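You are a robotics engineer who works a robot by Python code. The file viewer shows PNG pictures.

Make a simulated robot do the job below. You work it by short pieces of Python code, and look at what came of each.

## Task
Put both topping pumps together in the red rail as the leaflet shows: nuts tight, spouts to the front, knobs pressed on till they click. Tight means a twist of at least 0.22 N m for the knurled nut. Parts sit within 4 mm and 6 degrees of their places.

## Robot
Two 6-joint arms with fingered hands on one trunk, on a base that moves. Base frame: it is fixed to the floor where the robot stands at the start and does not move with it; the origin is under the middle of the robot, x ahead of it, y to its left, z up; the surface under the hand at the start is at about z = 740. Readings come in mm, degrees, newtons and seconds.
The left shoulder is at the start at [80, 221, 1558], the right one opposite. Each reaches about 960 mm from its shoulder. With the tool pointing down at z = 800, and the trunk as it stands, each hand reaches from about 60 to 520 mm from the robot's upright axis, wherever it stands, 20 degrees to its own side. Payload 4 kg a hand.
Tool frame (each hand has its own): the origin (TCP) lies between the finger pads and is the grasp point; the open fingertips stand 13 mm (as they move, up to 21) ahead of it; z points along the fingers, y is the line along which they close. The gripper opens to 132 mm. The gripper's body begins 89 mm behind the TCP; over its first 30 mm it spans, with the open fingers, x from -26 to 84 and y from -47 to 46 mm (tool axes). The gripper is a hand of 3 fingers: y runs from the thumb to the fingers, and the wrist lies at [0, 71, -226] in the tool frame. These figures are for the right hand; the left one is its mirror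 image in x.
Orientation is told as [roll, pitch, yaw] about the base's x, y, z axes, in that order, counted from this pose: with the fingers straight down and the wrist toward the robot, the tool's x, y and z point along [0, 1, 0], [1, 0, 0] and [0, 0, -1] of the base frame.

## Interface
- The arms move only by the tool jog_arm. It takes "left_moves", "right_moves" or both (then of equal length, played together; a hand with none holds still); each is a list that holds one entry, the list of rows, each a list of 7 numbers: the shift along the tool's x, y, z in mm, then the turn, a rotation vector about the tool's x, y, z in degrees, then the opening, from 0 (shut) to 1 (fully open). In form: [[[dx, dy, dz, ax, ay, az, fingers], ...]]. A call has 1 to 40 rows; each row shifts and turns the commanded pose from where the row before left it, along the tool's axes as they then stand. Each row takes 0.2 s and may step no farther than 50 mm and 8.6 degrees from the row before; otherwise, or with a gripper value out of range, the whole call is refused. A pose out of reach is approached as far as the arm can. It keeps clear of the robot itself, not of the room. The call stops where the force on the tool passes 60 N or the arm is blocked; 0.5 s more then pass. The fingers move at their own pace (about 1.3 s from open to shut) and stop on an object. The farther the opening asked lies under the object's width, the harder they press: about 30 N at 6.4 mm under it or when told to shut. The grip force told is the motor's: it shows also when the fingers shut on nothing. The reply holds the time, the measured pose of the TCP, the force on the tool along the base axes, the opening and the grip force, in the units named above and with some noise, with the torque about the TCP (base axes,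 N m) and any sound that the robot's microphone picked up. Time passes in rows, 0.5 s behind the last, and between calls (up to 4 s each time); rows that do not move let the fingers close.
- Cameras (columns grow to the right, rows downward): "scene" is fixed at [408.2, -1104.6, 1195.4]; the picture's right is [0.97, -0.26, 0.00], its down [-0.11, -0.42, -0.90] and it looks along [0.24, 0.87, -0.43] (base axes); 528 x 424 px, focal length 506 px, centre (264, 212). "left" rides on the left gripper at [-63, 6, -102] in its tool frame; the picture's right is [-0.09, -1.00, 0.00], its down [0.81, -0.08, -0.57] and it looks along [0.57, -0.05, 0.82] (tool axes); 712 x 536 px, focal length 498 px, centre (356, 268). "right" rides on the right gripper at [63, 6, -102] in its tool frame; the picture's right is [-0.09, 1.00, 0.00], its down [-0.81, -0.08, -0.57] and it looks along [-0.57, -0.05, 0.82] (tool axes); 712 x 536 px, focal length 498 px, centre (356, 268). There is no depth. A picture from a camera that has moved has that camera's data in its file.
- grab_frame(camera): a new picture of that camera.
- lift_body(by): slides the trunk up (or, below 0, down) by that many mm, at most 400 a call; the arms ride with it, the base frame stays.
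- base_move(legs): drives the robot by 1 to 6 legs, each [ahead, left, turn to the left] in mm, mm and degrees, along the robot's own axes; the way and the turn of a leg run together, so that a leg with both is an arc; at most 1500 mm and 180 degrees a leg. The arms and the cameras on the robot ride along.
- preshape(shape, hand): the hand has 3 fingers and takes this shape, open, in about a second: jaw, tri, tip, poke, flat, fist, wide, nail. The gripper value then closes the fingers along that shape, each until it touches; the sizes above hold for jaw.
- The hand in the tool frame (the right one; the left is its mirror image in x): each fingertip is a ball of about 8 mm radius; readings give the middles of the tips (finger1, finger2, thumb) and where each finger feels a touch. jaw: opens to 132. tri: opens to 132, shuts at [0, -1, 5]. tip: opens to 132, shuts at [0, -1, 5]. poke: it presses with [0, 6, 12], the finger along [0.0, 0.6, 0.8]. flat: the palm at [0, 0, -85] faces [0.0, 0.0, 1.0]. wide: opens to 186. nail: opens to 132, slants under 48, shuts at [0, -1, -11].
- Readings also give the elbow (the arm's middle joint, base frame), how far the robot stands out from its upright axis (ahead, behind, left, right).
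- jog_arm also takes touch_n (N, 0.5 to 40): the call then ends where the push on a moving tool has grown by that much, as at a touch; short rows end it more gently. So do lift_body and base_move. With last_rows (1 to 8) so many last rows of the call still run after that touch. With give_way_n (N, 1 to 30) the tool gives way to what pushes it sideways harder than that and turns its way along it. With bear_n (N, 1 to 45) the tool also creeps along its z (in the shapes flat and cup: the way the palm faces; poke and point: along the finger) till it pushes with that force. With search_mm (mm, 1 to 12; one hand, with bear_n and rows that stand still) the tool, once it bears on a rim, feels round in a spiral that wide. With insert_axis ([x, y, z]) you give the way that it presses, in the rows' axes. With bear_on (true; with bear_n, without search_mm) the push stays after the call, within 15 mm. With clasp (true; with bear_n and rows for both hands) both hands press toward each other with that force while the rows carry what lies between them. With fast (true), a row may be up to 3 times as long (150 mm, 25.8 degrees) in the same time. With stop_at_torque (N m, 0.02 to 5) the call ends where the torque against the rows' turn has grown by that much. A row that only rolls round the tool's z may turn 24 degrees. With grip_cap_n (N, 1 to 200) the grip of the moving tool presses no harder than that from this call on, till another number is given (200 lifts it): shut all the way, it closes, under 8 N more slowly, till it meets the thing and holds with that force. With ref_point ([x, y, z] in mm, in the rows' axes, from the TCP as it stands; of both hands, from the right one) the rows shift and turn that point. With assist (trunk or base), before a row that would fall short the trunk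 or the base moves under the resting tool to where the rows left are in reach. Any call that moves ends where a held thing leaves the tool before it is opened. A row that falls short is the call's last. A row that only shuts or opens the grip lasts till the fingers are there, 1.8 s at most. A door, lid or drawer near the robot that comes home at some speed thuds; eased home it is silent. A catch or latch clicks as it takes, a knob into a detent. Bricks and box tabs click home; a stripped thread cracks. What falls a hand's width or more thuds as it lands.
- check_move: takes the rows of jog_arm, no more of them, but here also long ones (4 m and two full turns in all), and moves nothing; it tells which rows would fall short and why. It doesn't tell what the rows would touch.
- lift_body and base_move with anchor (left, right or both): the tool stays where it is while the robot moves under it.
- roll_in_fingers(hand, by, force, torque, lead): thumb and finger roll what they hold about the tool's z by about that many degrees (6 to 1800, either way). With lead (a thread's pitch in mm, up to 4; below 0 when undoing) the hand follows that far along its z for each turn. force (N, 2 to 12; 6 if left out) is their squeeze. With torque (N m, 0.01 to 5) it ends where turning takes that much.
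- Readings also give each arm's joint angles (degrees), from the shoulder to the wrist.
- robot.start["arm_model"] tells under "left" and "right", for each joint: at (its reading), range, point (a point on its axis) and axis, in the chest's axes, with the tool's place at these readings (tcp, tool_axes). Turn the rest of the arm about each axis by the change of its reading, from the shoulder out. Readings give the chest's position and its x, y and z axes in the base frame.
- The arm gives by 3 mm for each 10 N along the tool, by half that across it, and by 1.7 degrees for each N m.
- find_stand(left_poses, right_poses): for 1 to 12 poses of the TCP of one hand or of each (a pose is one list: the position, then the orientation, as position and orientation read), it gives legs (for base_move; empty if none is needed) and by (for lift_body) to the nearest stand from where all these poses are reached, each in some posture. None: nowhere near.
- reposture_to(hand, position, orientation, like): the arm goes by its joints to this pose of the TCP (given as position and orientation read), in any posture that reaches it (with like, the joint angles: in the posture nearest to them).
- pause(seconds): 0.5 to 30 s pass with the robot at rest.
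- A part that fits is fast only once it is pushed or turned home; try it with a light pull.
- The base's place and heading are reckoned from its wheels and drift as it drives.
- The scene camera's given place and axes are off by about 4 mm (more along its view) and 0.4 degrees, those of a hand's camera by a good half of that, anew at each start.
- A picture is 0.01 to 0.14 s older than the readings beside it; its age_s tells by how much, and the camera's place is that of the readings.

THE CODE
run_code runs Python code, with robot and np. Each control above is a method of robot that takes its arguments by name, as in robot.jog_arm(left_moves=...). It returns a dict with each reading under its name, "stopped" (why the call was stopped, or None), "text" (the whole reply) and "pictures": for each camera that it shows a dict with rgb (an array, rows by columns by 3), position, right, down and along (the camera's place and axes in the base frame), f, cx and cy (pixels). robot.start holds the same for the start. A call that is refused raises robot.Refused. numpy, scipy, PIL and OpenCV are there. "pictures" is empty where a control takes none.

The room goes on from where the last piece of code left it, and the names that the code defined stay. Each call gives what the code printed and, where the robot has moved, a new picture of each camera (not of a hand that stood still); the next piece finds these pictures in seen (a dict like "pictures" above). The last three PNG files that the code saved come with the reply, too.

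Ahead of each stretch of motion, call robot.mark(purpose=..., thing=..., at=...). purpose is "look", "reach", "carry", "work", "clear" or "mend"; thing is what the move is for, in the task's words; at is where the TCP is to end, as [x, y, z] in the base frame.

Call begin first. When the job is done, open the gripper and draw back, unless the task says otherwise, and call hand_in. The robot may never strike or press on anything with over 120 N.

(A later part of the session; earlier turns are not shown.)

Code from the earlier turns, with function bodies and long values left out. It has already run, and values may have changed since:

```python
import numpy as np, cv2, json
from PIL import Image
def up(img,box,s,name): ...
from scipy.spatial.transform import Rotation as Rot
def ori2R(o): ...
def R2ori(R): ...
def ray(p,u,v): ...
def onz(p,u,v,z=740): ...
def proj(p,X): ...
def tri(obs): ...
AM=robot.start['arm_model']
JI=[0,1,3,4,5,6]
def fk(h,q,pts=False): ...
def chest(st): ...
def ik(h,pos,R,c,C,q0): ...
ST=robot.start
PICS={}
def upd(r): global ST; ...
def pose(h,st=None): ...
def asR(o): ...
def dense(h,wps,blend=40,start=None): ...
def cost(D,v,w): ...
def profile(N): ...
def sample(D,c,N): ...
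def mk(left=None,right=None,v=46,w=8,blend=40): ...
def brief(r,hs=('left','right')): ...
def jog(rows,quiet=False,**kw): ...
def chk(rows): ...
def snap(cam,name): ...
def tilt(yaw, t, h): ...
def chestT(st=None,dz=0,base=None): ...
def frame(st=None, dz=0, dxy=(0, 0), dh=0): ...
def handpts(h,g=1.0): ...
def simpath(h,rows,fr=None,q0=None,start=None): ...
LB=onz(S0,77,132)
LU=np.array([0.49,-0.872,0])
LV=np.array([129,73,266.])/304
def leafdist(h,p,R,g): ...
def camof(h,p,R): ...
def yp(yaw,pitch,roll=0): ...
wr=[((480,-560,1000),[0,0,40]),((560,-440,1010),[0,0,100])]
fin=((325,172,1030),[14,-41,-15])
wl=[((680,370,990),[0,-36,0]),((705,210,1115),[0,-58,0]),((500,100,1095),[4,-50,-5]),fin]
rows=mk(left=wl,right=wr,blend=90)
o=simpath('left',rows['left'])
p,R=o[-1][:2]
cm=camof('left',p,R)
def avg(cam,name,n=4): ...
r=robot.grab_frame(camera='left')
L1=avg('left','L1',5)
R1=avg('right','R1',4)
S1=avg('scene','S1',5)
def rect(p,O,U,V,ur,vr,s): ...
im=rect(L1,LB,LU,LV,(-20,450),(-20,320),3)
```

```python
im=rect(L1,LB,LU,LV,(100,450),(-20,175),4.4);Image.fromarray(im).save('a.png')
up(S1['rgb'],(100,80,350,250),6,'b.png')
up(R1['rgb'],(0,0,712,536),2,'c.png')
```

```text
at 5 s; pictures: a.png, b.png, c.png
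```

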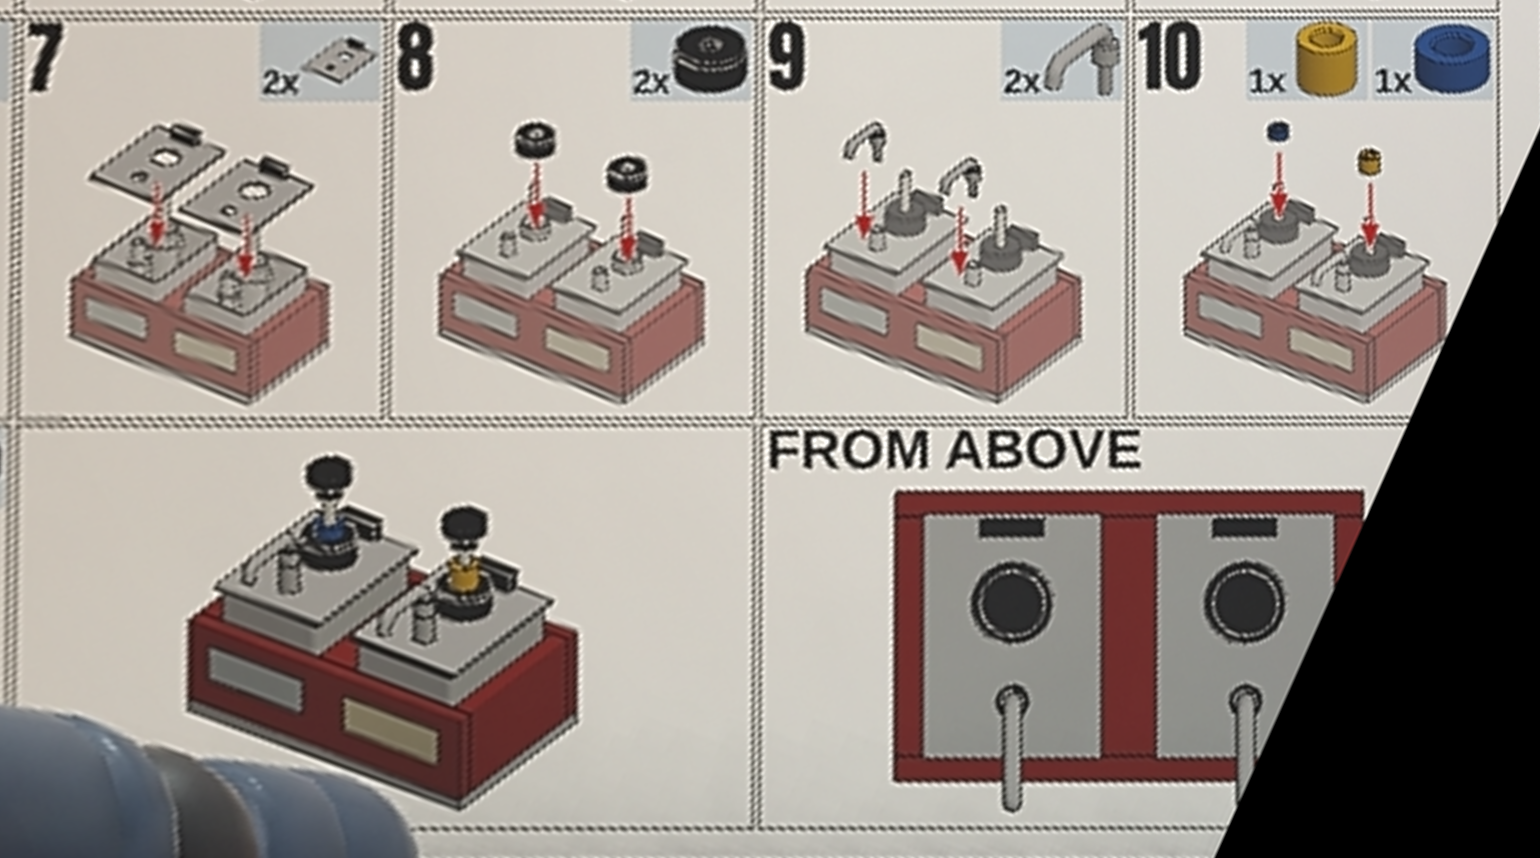

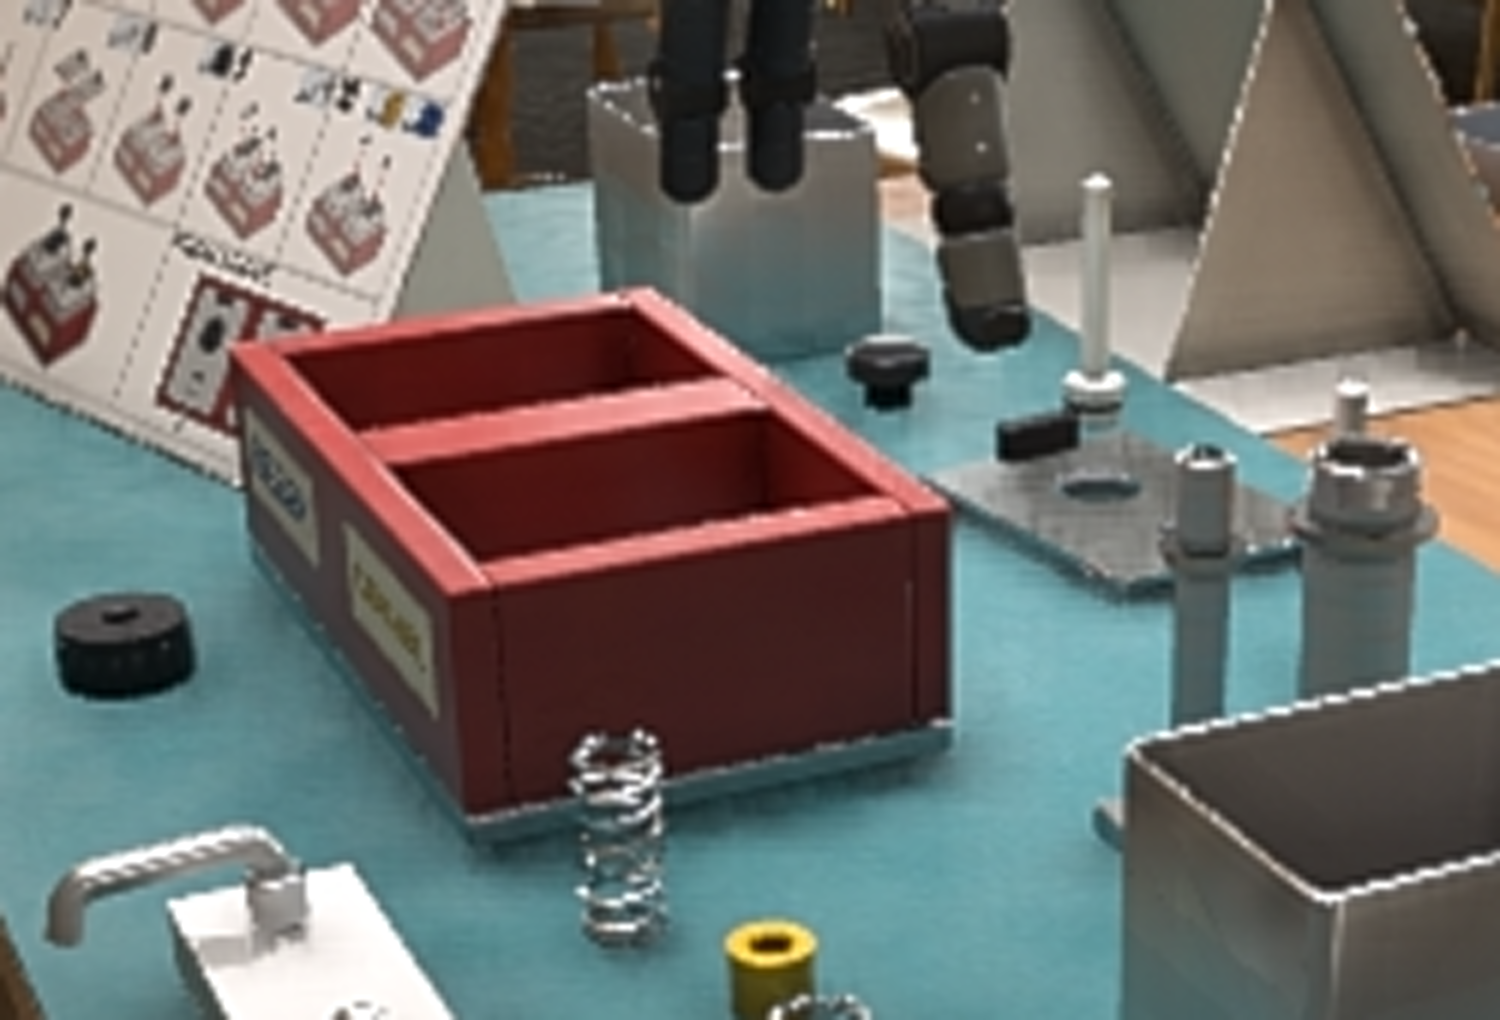

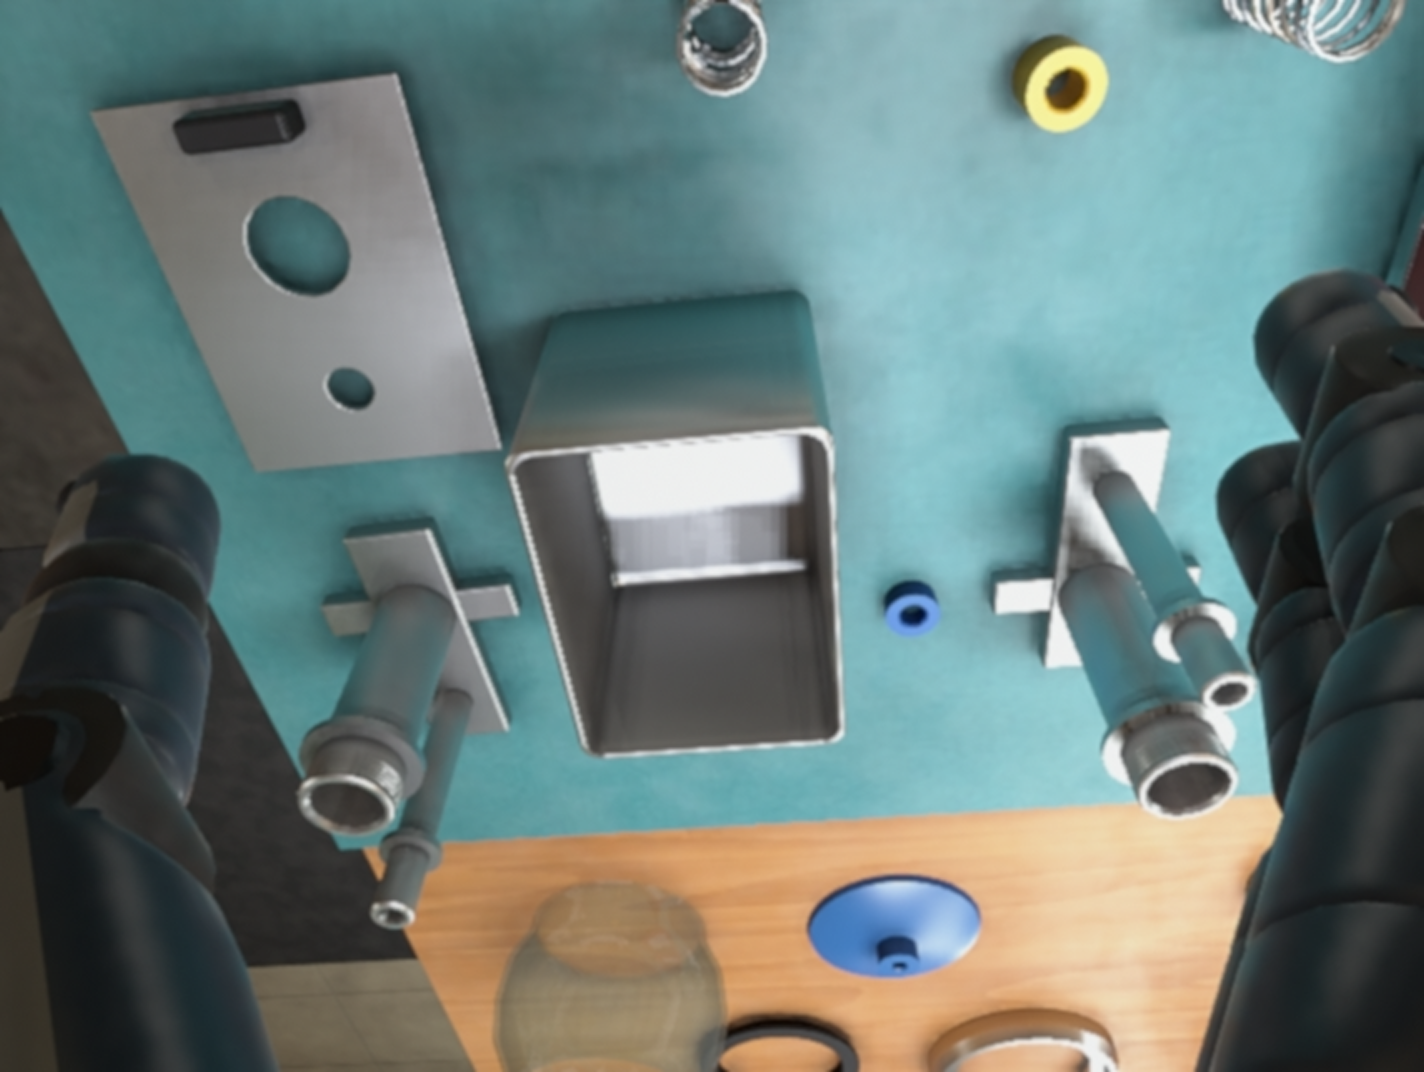

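```python
c4=lambda u,v:(250+u/4,80+v/4); b4=lambda u,v:(90+u/4,130+v/4); s6=lambda u,v:(100+u/6,80+v/6); r2=lambda u,v:(u/2,v/2)
C_=dict(jFL=(c4(150,497),r2(830,431)),jFR=(c4(290,602),r2(511,459)),jBR=(c4(580,525),r2(592,755)),jBL=(c4(428,437),r2(842,738)),
cylR=(c4(762,583),r2(348,803)),tubR=(c4(884,524),r2(392,913)),cyl2=(s6(1365,453),r2(1187,784)),tub2=(s6(1206,456),r2(1227,690)),
lid1=(c4(93,945),r2(397,73)),lid2=(c4(256,1137),r2(92,112)),lid3=(c4(626,997),r2(256,471)),lid4=(c4(434,833),r2(500,448)),
big=(c4(305,985),r2(297,246)),small=(c4(447,935),r2(350,388)),yel=(s6(771,943),r2(1065,87)),spr1=(b4(587,478),r2(724,52)),
ft1=(c4(586,868),r2(432,528)),ft2=(c4(662,921),r2(346,540)),ft3=(c4(917,820),r2(450,735)),tab1=(c4(830,917),r2(331,635)),tab2=(c4(611,806),r2(514,583)),
h1=(c4(152,958),r2(287,113)),h2=(c4(210,1023),r2(174,123)))
for k,(a,b) in C_.items():
    X,e=tri([(S1,*a),(R1,*b)]);print(k,X,e)
print('blue',onz(R1,*r2(912,614),750))
print('foot2',[onz(R1,*r2(*p),748) for p in[(1067,435),(1168,428),(1045,666),(996,583),(996,612)]])
for z in (820,825,830):print('rail',z,[onz(S1,*s6(*p),z) for p in[(232,347),(445,596),(950,508),(645,287)]])
print('railbottom',[onz(S1,*s6(*p),740) for p in[(472,843),(951,745)]])
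print('jarL',[onz(S1,*s6(*p),845) for p in[(588,92),(690,148),(877,128),(760,75)]],onz(S1,*s6(880,345)))
print('knobL',onz(S1,*s6(888,402)),'plL',onz(S1,*s6(1096,424)),'lidL',[onz(S1,*s6(*p),748) for p in[(930,472),(1125,585),(1101,487)]],onz(S1,*s6(1037,452),748),'nutL',onz(S1,*s6(125,678)))
```

```text
jFL [ 638.7 -396.6  853.3] [array([-0.1,  0.1]), array([-0. ,  0.5])]
jFR [ 661.  -493.3  850.7] [array([-0.7,  0.5]), array([-0.2,  2.1])]
jBR [ 793.1 -465.6  852.5] [array([-0.5,  0.6]), array([-0.1,  1.6])]
jBL [ 771.7 -371.   853.7] [array([-0.4,  0.4]), array([-0. ,  1.4])]
cylR [ 812.2 -557.2  869.1] [array([-0.9,  1. ]), array([-0.4,  2.5])]
tubR [ 869.3 -543.7  878.5] [array([-0.8,  1.1]), array([-0.3,  2.6])]
cyl2 [ 764.6 -246.6  872.5] [array([-0.8,  1. ]), array([0.2, 3.4])]
tub2 [ 707.1 -258.7  881.7] [array([-0.6,  0.6]), array([-0. ,  2.5])]
lid1 [ 572.7 -545.8  753.3] [array([-0.1,  0. ]), array([0. , 0.3])]
lid2 [ 594.7 -652.1  753.6] [array([-0.1,  0. ]), array([-0. ,  0.2])]
lid3 [ 738.9 -622.1  754.3] [array([-0.3,  0.2]), array([-0.1,  0.6])]
lid4 [ 716.4 -516.4  755.6] [array([-0.3,  0.2]), array([-0.1,  0.8])]
big [ 635.8 -588.3  755. ] [array([-0.2,  0.1]), array([-0. ,  0.4])]
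small [ 693.9 -576.1  755.4] [array([-0.4,  0.2]), array([-0.1,  0.9])]
yel [ 553.5 -327.4  769. ] [array([ 0.1, -0. ]), array([ 0.1, -0.2])]
spr1 [ 545.8 -437.5  806.2] [array([ 0.5, -0.1]), array([ 0.3, -1.4])]
ft1 [ 763.3 -549.1  752.9] [array([-0.4,  0.3]), array([-0.1,  0.8])]
ft2 [ 772.4 -587.9  754.8] [array([-0.3,  0.2]), array([-0.1,  0.6])]
ft3 [ 904.5 -551.4  750. ] [array([-0.9,  0.9]), array([-0.2,  1.8])]
tab1 [ 831.1 -602.4  755.5] [array([-0.3,  0.3]), array([-0.1,  0.7])]
tab2 [ 793.  -513.5  752.2] [array([-0.6,  0.5]), array([-0.1,  1.4])]
h1 [ 584.2 -578.3  769.6] [array([ 0.1, -0.1]), array([ 0. , -0.3])]
h2 [ 591.2 -616.2  770.2] [array([-0.3,  0.1]), array([-0. ,  0.6])]
blue [ 793.2 -324.2  750. ]
foot2 [array([ 690.8, -279.3,  748. ]), array([ 683.4, -238.6,  748. ]), array([ 821.8, -250.7,  748. ]), array([ 772.1, -288.5,  748. ]), array([ 789.6, -284. ,  748. ])]
rail 820 [array([424.7, 144.3, 820. ]), array([ 480.1, -155.6,  820. ]), array([ 662.5, -118.1,  820. ]), array([603.5, 186.9, 820. ])]
rail 825 [array([424.4, 127.7, 825. ]), array([ 479.2, -168.3,  825. ]), array([ 659.1, -131.2,  825. ]), array([600.9, 169.7, 825. ])]
rail 830 [array([424.2, 111. , 830. ]), array([ 478.2, -180.9,  830. ]), array([ 655.7, -144.4,  830. ]), array([598.3, 152.5, 830. ])]
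railbottom [array([ 480.6, -179.2,  740. ]), array([ 655.5, -145. ,  740. ])]
jarL [array([620.6, 462.2, 845. ]), array([650.1, 330. , 845. ]), array([746.1, 346.4, 845. ]), array([714. , 478.5, 845. ])] [741.9 329.1 740. ]
knobL [724.7 240.  740. ] plL [810.4 183.3 740. ] lidL [array([714.2, 117.3, 748. ]), array([756.3, -32.4, 748. ]), array([780.7,  79.4, 748. ])] [766.7 130.5 748. ] nutL [370.3  -5.3 740. ]
at 5 s; pictures: none, as the robot has not moved
```

```python
def grid(img,box,s,name,step=10,pts=None):
    x0,y0,x1,y1=[int(v) for v in box];x0=max(x0,0);y0=max(y0,0)
    c=cv2.resize(np.ascontiguousarray(img[y0:y1,x0:x1]),None,fx=s,fy=s,interpolation=cv2.INTER_CUBIC)
    for x in range((x0//step+1)*step,x1,step):
        cv2.line(c,(int((x-x0)*s),0),(int((x-x0)*s),8),(255,255,0),1);cv2.putText(c,str(x),(int((x-x0)*s)-12,20),0,.4,(255,255,0),1)
    for y in range((y0//step+1)*step,y1,step):
        cv2.line(c,(0,int((y-y0)*s)),(8,int((y-y0)*s)),(255,255,0),1);cv2.putText(c,str(y),(10,int((y-y0)*s)+4),0,.4,(255,255,0),1)
    if pts is not None:
        for u,v in np.array(pts).reshape(-1,2):
            cv2.circle(c,(int(round((u-x0)*s*4-2)),int(round((v-y0)*s*4-2))),5,(255,0,255),-1,cv2.LINE_AA,2)
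    if name: Image.fromarray(c).save(name)
    return c
grid(S1['rgb'],(50,20,220,180),7,'a.png')
grid(L1['rgb'],(0,0,712,536),2,'b.png',50)
```

```text
at 5 s; pictures: a.png, b.png
```

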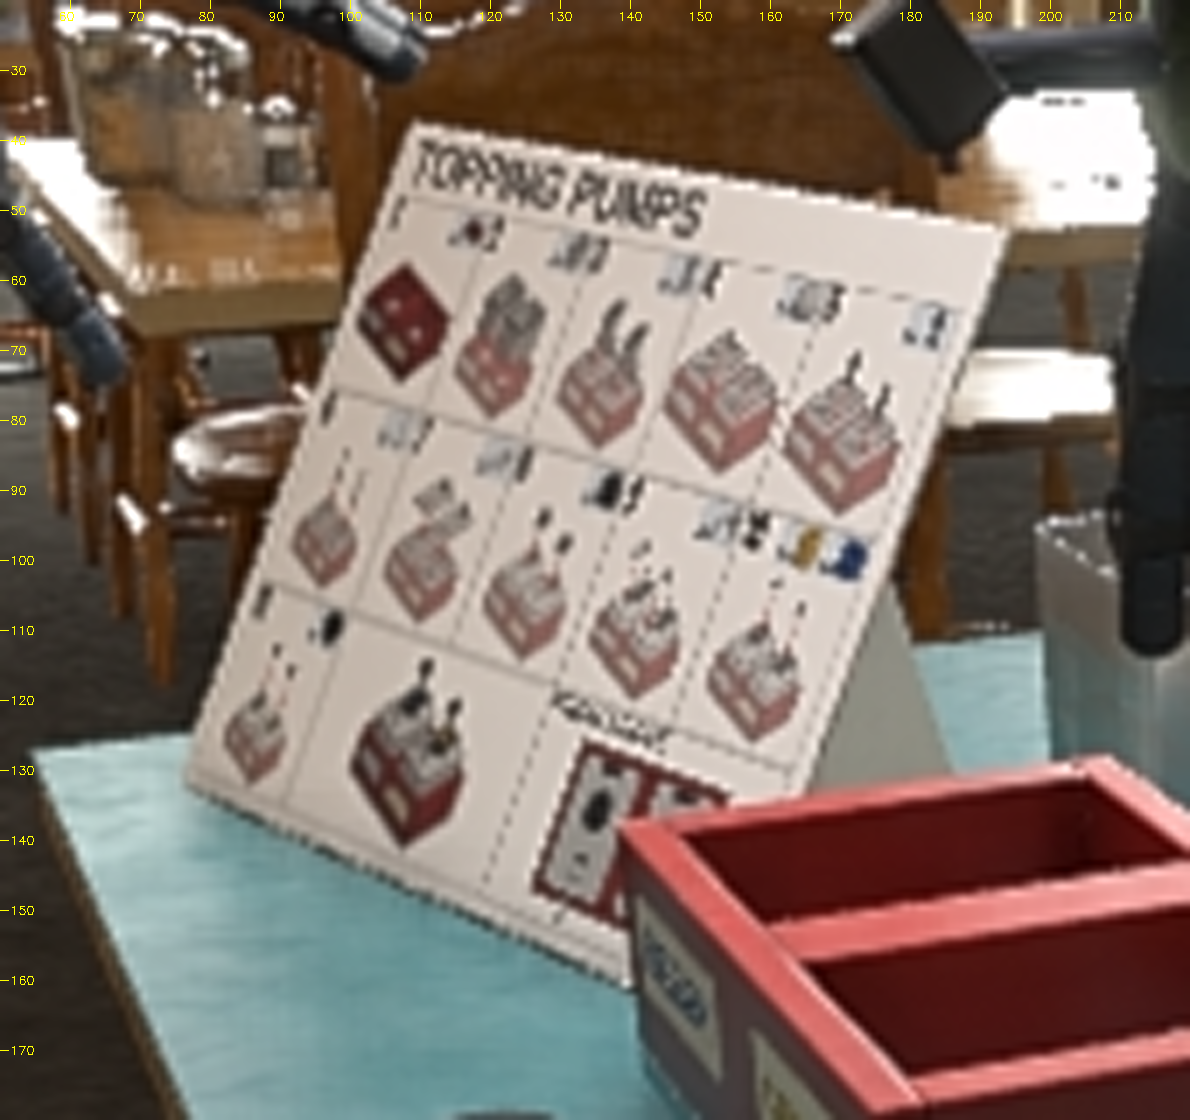

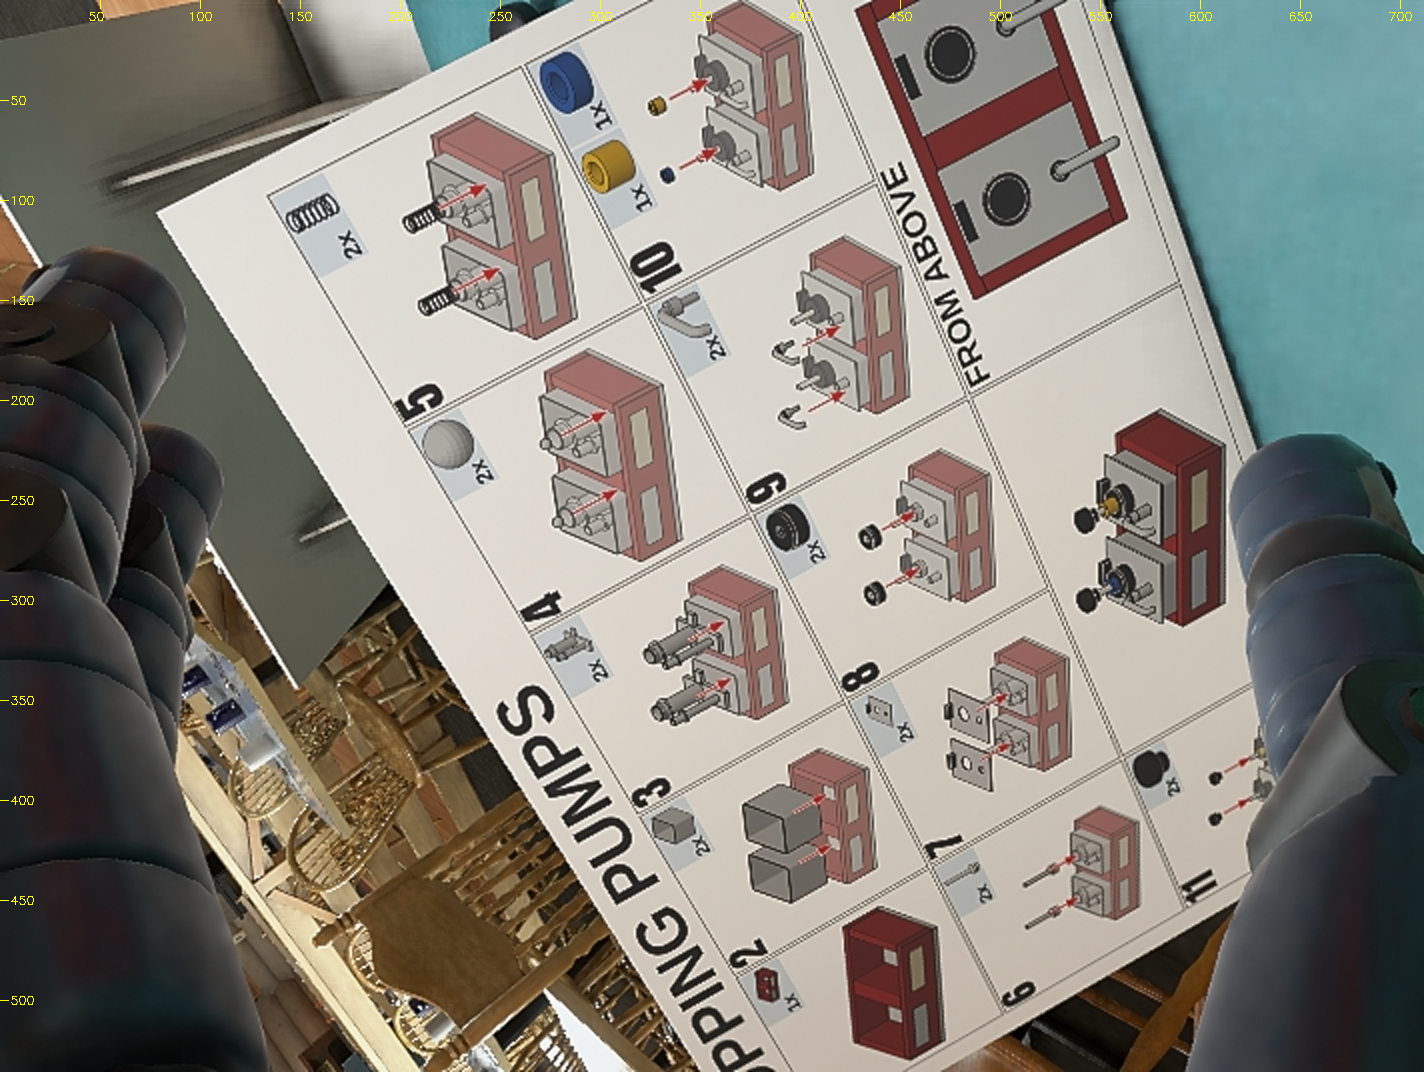

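```python
s7=lambda u,v:(50+u/7,20+v/7)
Lp={}
for k,(a,b) in dict(TR=(s7(1008,229),r2(157,212)),k11=(s7(331,630),r2(1150,768)),nut8=(s7(606,490),r2(787,526)),fa=(s7(553,685),r2(972,398)),fab=(s7(480,895),r2(1181,285)),blue=(s7(845,560),r2(565,82)),rail1=(s7(470,232),r2(766,985)),knob=(s7(598,808),r2(1006,199))).items():
    X,e=tri([(S1,*a),(L1,*b)]);Lp[k]=X;print(k,X,e)
A=np.array(list(Lp.values()));m=A.mean(0);n=np.linalg.svd(A-m)[2][2];n*=np.sign(n[2]);print(n*100,(A-m)@n)
def onpl(p,u,v,m,n):
    o,d=ray(p,u,v);return o+d*((m-o)@n)/(d@n)
LB=onpl(S1,*s7(183,781),m,n);LT=onpl(S1,*s7(413,123),m,n);print(LB,LT)
LN=n;LU=np.cross([0,0,1],n);LU/=np.linalg.norm(LU);LU*=np.sign(LU[0]);LV=np.cross(LN,LU);LV*=np.sign(LV[2]);print(LU*100,LV*100,(Lp['TR']-LB)@LU,(Lp['TR']-LB)@LV)
```

```text
TR [ 579.7  197.4 1005.5] [array([-0.3,  1.8]), array([-7.4,  3. ])]
k11 [317.6 431.4 825.2] [array([-0.9,  0.5]), array([-4.2, -0.4])]
nut8 [432.8 318.  898.3] [array([-0.8,  1.1]), array([-5.4,  1.4])]
fa [403.8 290.9 831.1] [array([-1.1,  0.9]), array([-5.9,  0.8])]
fab [367.1 270.2 756.9] [array([-1.2,  0.6]), array([-5.7,  0.4])]
blue [511.3 181.5 897.2] [array([-0.7,  1.2]), array([-5.4,  1.8])]
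rail1 [393.  478.5 973.1] [array([-0.5,  1.4]), array([-4.9,  2.5])]
knob [415.  234.3 798. ] [array([-1.1,  0.9]), array([-5.9,  1. ])]
[-74.3 -43.3  51. ] [-1.1  0.5  1.2  0.3 -1.3  1.4 -0.6 -0.4]
[248.9 469.4 756.3] [ 376.3  552.  1012.3]
[ 50.3 -86.4   0. ] [44.  25.7 86. ] 401.56630009971946 290.2069288842349
at 5 s; pictures: none, as the robot has not moved
```

```python
def rv(a,deg): return Rot.from_rotvec(np.array(a)/np.linalg.norm(a)*np.radians(deg)).as_matrix()
def wrap(a): return (a+180)%360-180
KC={}
for h in AM:
    m=AM[h];P=np.array(m['point']);A=np.array(m['axis']);A=A/np.maximum(np.linalg.norm(A,axis=1,keepdims=True),1e-9)
    TA=np.array(m['tool_axes']).T
    up_=A[0]*np.sign(A[0][2]);fw=np.cross(A[1],up_);fw/=np.linalg.norm(fw)
    if fw@(P[5]-P[1])<0: fw=-fw
    e=P[3]-P[1];w=P[5]-P[3]
    KC[h]=dict(P=P,A=A,TA=TA,up=up_,fw=fw,wt=TA.T@(P[5]-np.array(m['tcp'])),l1=np.hypot(e@fw,e@up_),l2=np.hypot(w@fw,w@up_),a1=np.degrees(np.arctan2(e@up_,e@fw)),a2=np.degrees(np.arctan2(w@up_,w@fw)),sg=np.sign(np.cross(fw,up_)@A[1]))
def ang(a,u,v):
    u=u-a*(a@u);v=v-a*(a@v);return np.degrees(np.arctan2(a@np.cross(u,v),u@v))
def aik(h,pos,R,fr):
    c,C=fr;K=KC[h];m=AM[h];at=m['at'];A=K['A'];P=K['P']
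    pt=C.T@(np.array(pos,float)-c);Rt=C.T@R;W=pt+Rt@K['wt']-P[1]
    d0=ang(A[0],K['fw'],W);z=W@K['up'];r=np.sqrt(max(W@W-z*z,0));D=np.linalg.norm(W);l1,l2=K['l1'],K['l2']
    if D>l1+l2-0.5: return None
    b=np.degrees(np.arccos(np.clip((D*D-l1*l1-l2*l2)/(2*l1*l2),-1,1)));g=np.degrees(np.arctan2(l2*np.sin(np.radians(b)),l1+l2*np.cos(np.radians(b))))
    a1=np.degrees(np.arctan2(z,r))-g;d1=(a1-K['a1'])*K['sg'];d3=(b-(K['a2']-K['a1']))*K['sg']
    R3=rv(A[0],d0)@rv(A[1],d1+d3);M=R3.T@Rt@K['TA'].T
    f=M@A[6];th=np.degrees(np.arccos(np.clip(f@A[4],-1,1)));th0=ang(A[5],A[4],A[6])
    d5=np.sign(th0)*th-th0
    d4=ang(A[4],rv(A[5],d5)@A[6],f);N=(rv(A[4],d4)@rv(A[5],d5)).T@M;d6=ang(A[6],A[5],N@A[5])
    q=wrap(np.array(at)+[d0,d1,0,d3,d4,d5,d6]);return q
def margin(h,q):
    if q is None: return -99
    rg=np.array(AM[h]['range']);return np.minimum(q-rg[:,0],rg[:,1]-q)[JI].min()
for h in AM: print(aik(h,*pose(h),frame()),ST[h+'_joint angles'],KC[h]['l1'],KC[h]['l2'])
TH=11.;RC=np.array([538,-30.]);EX=np.array([np.cos(np.radians(TH)),np.sin(np.radians(TH))]);EY=np.array([-EX[1],EX[0]])
def W_(X,Y,z): return np.r_[RC+X*EX+Y*EY,z]
def ranges(h,pos,fr,mg=3):
    ys=np.arange(-180,180,10);ok=[margin(h,aik(h,pos,ori2R([0,0,y+TH]),fr))>=mg for y in ys]
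    return ''.join('#' if o else ('|' if y%90==0 else '.') for o,y in zip(ok,ys))
T=[('right','jarR',(716,-432,845)),('right','bodyR',(812,-557,865)),('right','body2',(765,-247,865)),('right','nutR',(860,-410,762)),('right','lidR',(656,-584,752)),('right','blue',(793,-324,755)),('right','ball',(435,-360,780)),('right','spout',(415,-270,790)),('right','knobR',(498,-637,768)),
('right','pR860',W_(20,-71,860)),('right','pR1000',W_(20,-71,1010)),('right','pL860',W_(20,71,860)),('right','pL1000',W_(20,71,1010)),
('left','jarL',(683,390,845)),('left','plL',(805,165,850)),('left','lidL',(775,35,752)),('left','knobL',(722,220,768)),('left','nutL',(370,-20,762)),('left','pL860',W_(20,71,860)),('left','pL1000',W_(20,71,1010))]
def table(bx,by,hd,dzs=(0,-100,-200)):
    print('base',bx,by,hd,'edge dist',round((290-0.194*by-bx)*np.cos(np.radians(11))))
    for h,n,p in T: print(f'{h:5s} {n:7s}',' '.join(ranges(h,p,frame(dz=dz,dxy=(bx,by),dh=hd)) for dz in dzs))
table(120,-110,11)
```

```text
[-32.9 -37.6   0.  134.4 -11.2 -98.7  26.1] [-32.8, -37.7, 0.0, 134.4, -11.1, -98.6, 25.8] 376.93090515001836 344.1212574770959
[  17.9   12.9    0.    90.3  -35.   -81.1 -118.8] [17.9, 12.9, 0.0, 90.4, -35.0, -81.3, -119.0] 376.9460877512826 344.04623013649336
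base 120 -110 11 edge dist 188
right jarR    ############......|##############.## ##########........|...###########..# ########.|........|.....#########..#
right bodyR   |........|........|........|.####### #######..|........|....#########..## #########|........|..###########..##
right body2   |###########......|.....###########. |###########......|.....###########. |#########........|.......#########.
right nutR    |........|........|........|........ #........|........|........|....##.# ########.|........|......#########.#
right lidR    |........|........|........|#######. ##########........#############..### ########.|........|.###########..###
right blue    |........|........|........|........ #########|........|.......#########. ##############....|..#############..
right ball    #################################### ###########.......|..############.## ########.|........|.....#########.##
right spout   #################################### |############.....|.....############ |#########........|........#########
right knobR   ######...|........################## #########|.....##############..##### #####....|........|##########..#####
right pR860   ##.##############.|.....############ ##..##########....|........|######## ##..#######.......|........|..######
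right pR1000  ##..########......|........|.####### ##..######........|........|...##### #...####.|........|........|......##
right pL860   ####.############################### ####.###########..|........|.####### ####.#########....|........|...#####
right pL1000  ####.##########...|........|..###### ###...#######.....|........|....#### ###...####........|........|.......#
left  jarL    ##.####..|........|........|.....### #..###########....|.......########## #..###########....|........#########
left  plL     |........|........|........|........ #######..|........|........|.######. |##########.......|.....###########.
left  lidL    |........|........|........|........ |........|........|........|.....#.# ########.|........|......#########.#
left  knobL   |........|........|........|........ |########|........|........|######## |################.|.################
left  nutL    ###############################.#### #########|........#############.#### ######...|........|..##########.####
left  pL860   #############.....|.##############.# #########|........|....##########..# #######..|........|.......#######..#
left  pL1000  ########.|........|......########..# ######...|........|........######..# ###......|........|........|.####...
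at 5 s; pictures: none, as the robot has not moved
```

```python
T+= [('right','lidL',(775,45,752)),('right','plR',(795,-180,850)),('right','pR940',W_(0,-71,945)),('left','pL940',W_(0,71,945))]
table(145,-100,6,(-60,-120,-180))
table(145,-60,0,(-60,-120,-180))
```

```text
base 145 -100 6 edge dist 161
right jarR    ############......|.#############..# #########|........|...###########..# ########.|........|.....#########..#
right bodyR   #####....|........|.....########..## #########|........|..###########..## ##########........|.############..##
right body2   |##############...|..##############. |###########......|......##########. |#########........|.......#########.
right nutR    |........|........|........|........ ####.....|........|........|.#####.# ########.|........|......#########.#
right lidR    ######...|........|..##########.#### ###############################..### #########|........|############..###
right blue    ######...|........|........|#######. ###########.......|.....###########. ###################################.
right ball    #############.....|##############.## ##########........|...###########.## ########.|........|....##########.##
right spout   ###############...|...############## #############.....|......########### |##########.......|........#########
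right knobR   #############################.###### #######..|.......############..##### #####....|........|##########..#####
right pR860   ##..###########...|........######### ##..#########.....|........|.####### ##..########......|........|..######
right pR1000  ##..#######.......|........|..###### ##..######........|........|....#### ##..####.|........|........|.....###
right pL860   ####.############.|........|######## ####.##########...|........|..###### ####.#########....|........|...#####
right pL1000  ####..#######.....|........|....#### ###...######......|........|.....### ###...#####.......|........|......##
left  jarL    ##.#############..|......########### ##.#############..|......########### #..##########.....|........#########
left  plL     ########.|........|........########. |###########......|.....###########. |###########......|....############.
left  lidL    #........|........|........|....##.# #######..|........|.......########.# ##########........|...############.#
left  knobL   |#########........|........######### |##############...|...############## |#############....|....#############
left  nutL    ###########....##################### #######..|........############.##### ######...|........|.##########.#####
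left  pL860   #########|........|...###########..# ########.|........|.....#########..# #######..|........|......########..#
left  pL1000  ######...|........|.......#######..# #####....|........|........######..# ###......|........|........|.####..#
right lidL    |........|........|........|........ ##.##....|........|........|........ ##..######........|........|....####
right plR     |############.....|.....############ |.#############...|....############# |.##########......|.......##########
right pR940   ##..#########.....|........|.####### ##..#######.......|........|...##### ##..######........|........|....####
left  pL940   #######..|........|.....#########..# ######...|........|......########..# #####....|........|........######..#
base 145 -60 0 edge dist 154
right jarR    #################################.## ##########........|...###########.## ########.|........|....##########..#
right bodyR   ###......|........|........#####.### ######...|........|.....########..## ########.|........|..###########..##
right body2   ###################################. |###########......|.....###########. |#########........|......##########.
right nutR    |........|........|........|........ |........|........|........|....##.# #####....|........|........#######.#
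right lidR    ###......|........|.....#######.#### ########.|........|############.#### ###########......##############..###
right blue    ###......|........|........|..###### ########.|........|.......########.. #############.....|..#############..
right ball    ############......|##############.## #########|........|..############.## #######..|........|....##########.##
right spout   ##############....|..##############. ###########.......|.....###########. ##########........|.......#########.
right knobR   #############################..##### ########.|......#############..##### ######...|........###########..#####
right pR860   ##.###########....|.......########## ##.##########.....|........|######## #..########.......|........|.#######
right pR1000  #..########.......|........|..###### #..######|........|........|...##### #...####.|........|........|.....###
right pL860   ###..############.|........######### ###..##########...|........|.####### ###..#########....|........|...#####
right pL1000  ###..########.....|........|...##### ###..#######......|........|....#### ###..#####........|........|......##
left  jarL    #..################################# #..###########....|.......########## #..##########.....|........|########
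left  plL     ##########........|......##########. ###############...|.###############. ###########.......|.....###########.
left  lidL    ###......|........|........|.####### ########.|........|......########..# ############......|.#############..#
left  knobL   |###########......|.....############ |##################################. |###########......|.....###########.
left  nutL    ##########....###################### ######...|.......############.###### #####....|........|##########.######
left  pL860   #########|........|...###########.## #######..|........|....##########.## ######...|........|.....########..##
left  pL1000  #####....|........|......#######..## ####.....|........|.......######..## ##.......|........|........|##......
right lidL    |........|........|........|........ |#.#.....|........|........|........ ##.######|........|........|....####
right plR     |##########.......|.......########## |###############..|..############### |###########......|......###########
right pR940   ##.#########......|........|.####### #..########.......|........|..###### #...######........|........|...#####
left  pL940   #######..|........|.....########..## #####....|........|......#######..## ####.....|........|.......######..##
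at 5 s; pictures: none, as the robot has not moved
```

```python
for i in range(3):
    r=upd(robot.pause(seconds=0.5));brief(r)
MOUNT={}
for h,s in(('left',-1),('right',1)):
    p,R=pose(h,robot.start);P0=robot.start['pictures'][h]
    print(h,R.T@(P0['position']-p),R.T@P0['right']*100,R.T@P0['down']*100,R.T@P0['along']*100)
    p,R=pose(h);P0=PICS['L1' if h=='left' else 'R1']
    print(h,R.T@(P0['position']-p),R.T@P0['right']*100,R.T@P0['down']*100,R.T@P0['along']*100)
for i in range(3):
    P0=robot.grab_frame(camera='right')['pictures']['right'];print(P0['position'],P0['along']*100,P0['age_s'])
```

```text
t 5.9 stopped: None
  left [322.9, 172.6, 1029.0] [14.3, -41.5, -14.8] F [0.2, 0.2, -0.4] T [0.01, 0.01, 0.02] w 132.1 gf 0.1 q [-32.8, -37.7, 0.0, 134.4, -11.1, -98.6, 25.8]
  right [556.0, -435.0, 1012.7] [-1.2, 1.0, 100.3] F [0.6, 0.6, 0.5] T [0.01, -0.02, 0.0] w 132.0 gf 0.1 q [17.9, 12.9, 0.0, 90.4, -35.0, -81.3, -119.0]
t 6.4 stopped: None
  left [322.9, 172.6, 1029.0] [14.3, -41.5, -14.8] F [0.5, 0.0, 0.6] T [0.02, -0.01, -0.02] w 132.1 gf 0.0 q [-32.8, -37.7, 0.0, 134.4, -11.1, -98.6, 25.8]
  right [556.0, -435.0, 1012.7] [-1.2, 1.0, 100.3] F [-0.8, -0.3, 0.8] T [-0.01, 0.02, 0.03] w 132.0 gf 0.1 q [17.9, 12.9, 0.0, 90.4, -35.0, -81.3, -119.0]
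t 6.9 stopped: None
  left [322.9, 172.6, 1029.1] [14.3, -41.5, -14.8] F [-0.2, 0.6, 0.0] T [0.01, 0.03, 0.01] w 132.1 gf 0.1 q [-32.8, -37.7, 0.0, 134.4, -11.1, -98.6, 25.8]
  right [556.0, -435.0, 1012.7] [-1.2, 1.0, 100.3] F [0.4, -0.3, -0.1] T [0.04, -0.01, -0.01] w 132.0 gf 0.1 q [17.9, 12.9, 0.0, 90.4, -35.0, -81.3, -119.0]
left [ -63.1    5.7 -103.7] [ -9.5 -99.5  -0.1] [ 81.5  -7.7 -57.5] [57.2 -5.5 81.8]
left [ -64.6    4.8 -102.8] [ -9.1 -99.6   0. ] [ 81.6  -7.4 -57.3] [57.1 -5.2 82. ]
right [  61.9    6.9 -103.1] [-9.  99.6 -0.1] [-81.6  -7.4 -57.3] [-57.1  -5.   81.9]
right [  63.7    4.  -102.1] [-9.2 99.6  0. ] [-81.6  -7.5 -57.4] [-57.1  -5.3  81.9]
[ 490.2 -441.  1113.3] [ 59.1   3.9 -80.6] 0.042
[ 490.2 -441.  1113.3] [ 59.1   3.9 -80.6] 0.042
[ 490.2 -441.  1113.3] [ 59.1   3.9 -80.6] 0.042
at 7 s; pictures: scene
```

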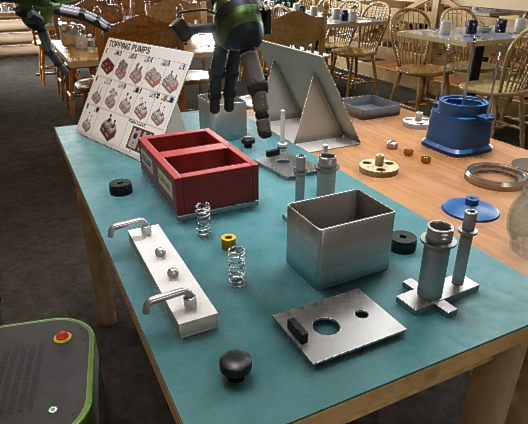

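```python
robot.mark(purpose='reach',thing='jar',at=[743,-474,1012])
r=upd(robot.base_move(legs=[[137,-107,6]]))
brief(r);print(r['robot x, y, heading'],r['chest position'],r['chest axes'],r['stands out'])
L2=avg('left','L2',3);R2=avg('right','R2',3);S2=avg('scene','S2',3)
```

```text
t 9.3 stopped: None
  left [442.1, 107.5, 1028.9] [14.4, -41.5, -8.9] F [-0.8, -0.2, 0.2] T [0.01, -0.02, -0.01] w 132.1 gf 0.0 q [-32.8, -37.8, 0.0, 134.4, -11.1, -98.6, 25.8]
  right [737.7, -471.9, 1012.3] [-1.1, 1.0, 106.4] F [0.4, -0.3, -0.1] T [-0.03, 0.02, 0.02] w 132.0 gf 0.1 q [17.9, 12.8, 0.0, 90.5, -35.0, -81.3, -119.0]
[141.2, -98.7, 6.0] [160.8, -95.7, 1559.9] [[0.9943, 0.1054, -0.0138], [-0.1054, 0.9944, -0.0004], [0.0137, 0.0019, 0.9999]] [598.0, 289.0, 404.0, 521.0]
at 9 s; pictures: scene, right, left
```

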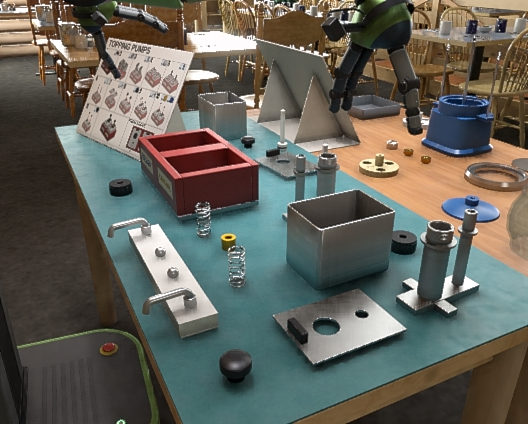

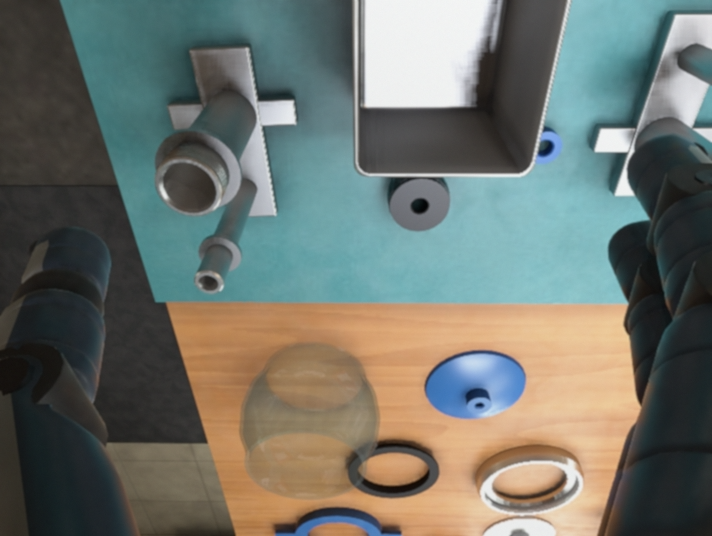

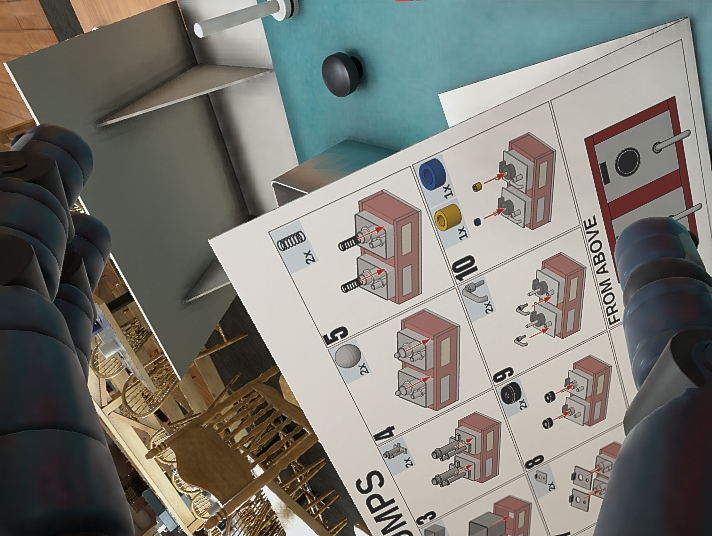

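```python
grid(R2['rgb'],(130,20,330,310),4,'a.png',20)
grid(R2['rgb'],(340,0,712,250),4,'b.png',20)
grid(R1['rgb'],(130,200,440,480),4,'c.png',20)
```

```text
at 9 s; pictures: a.png, b.png, c.png
```

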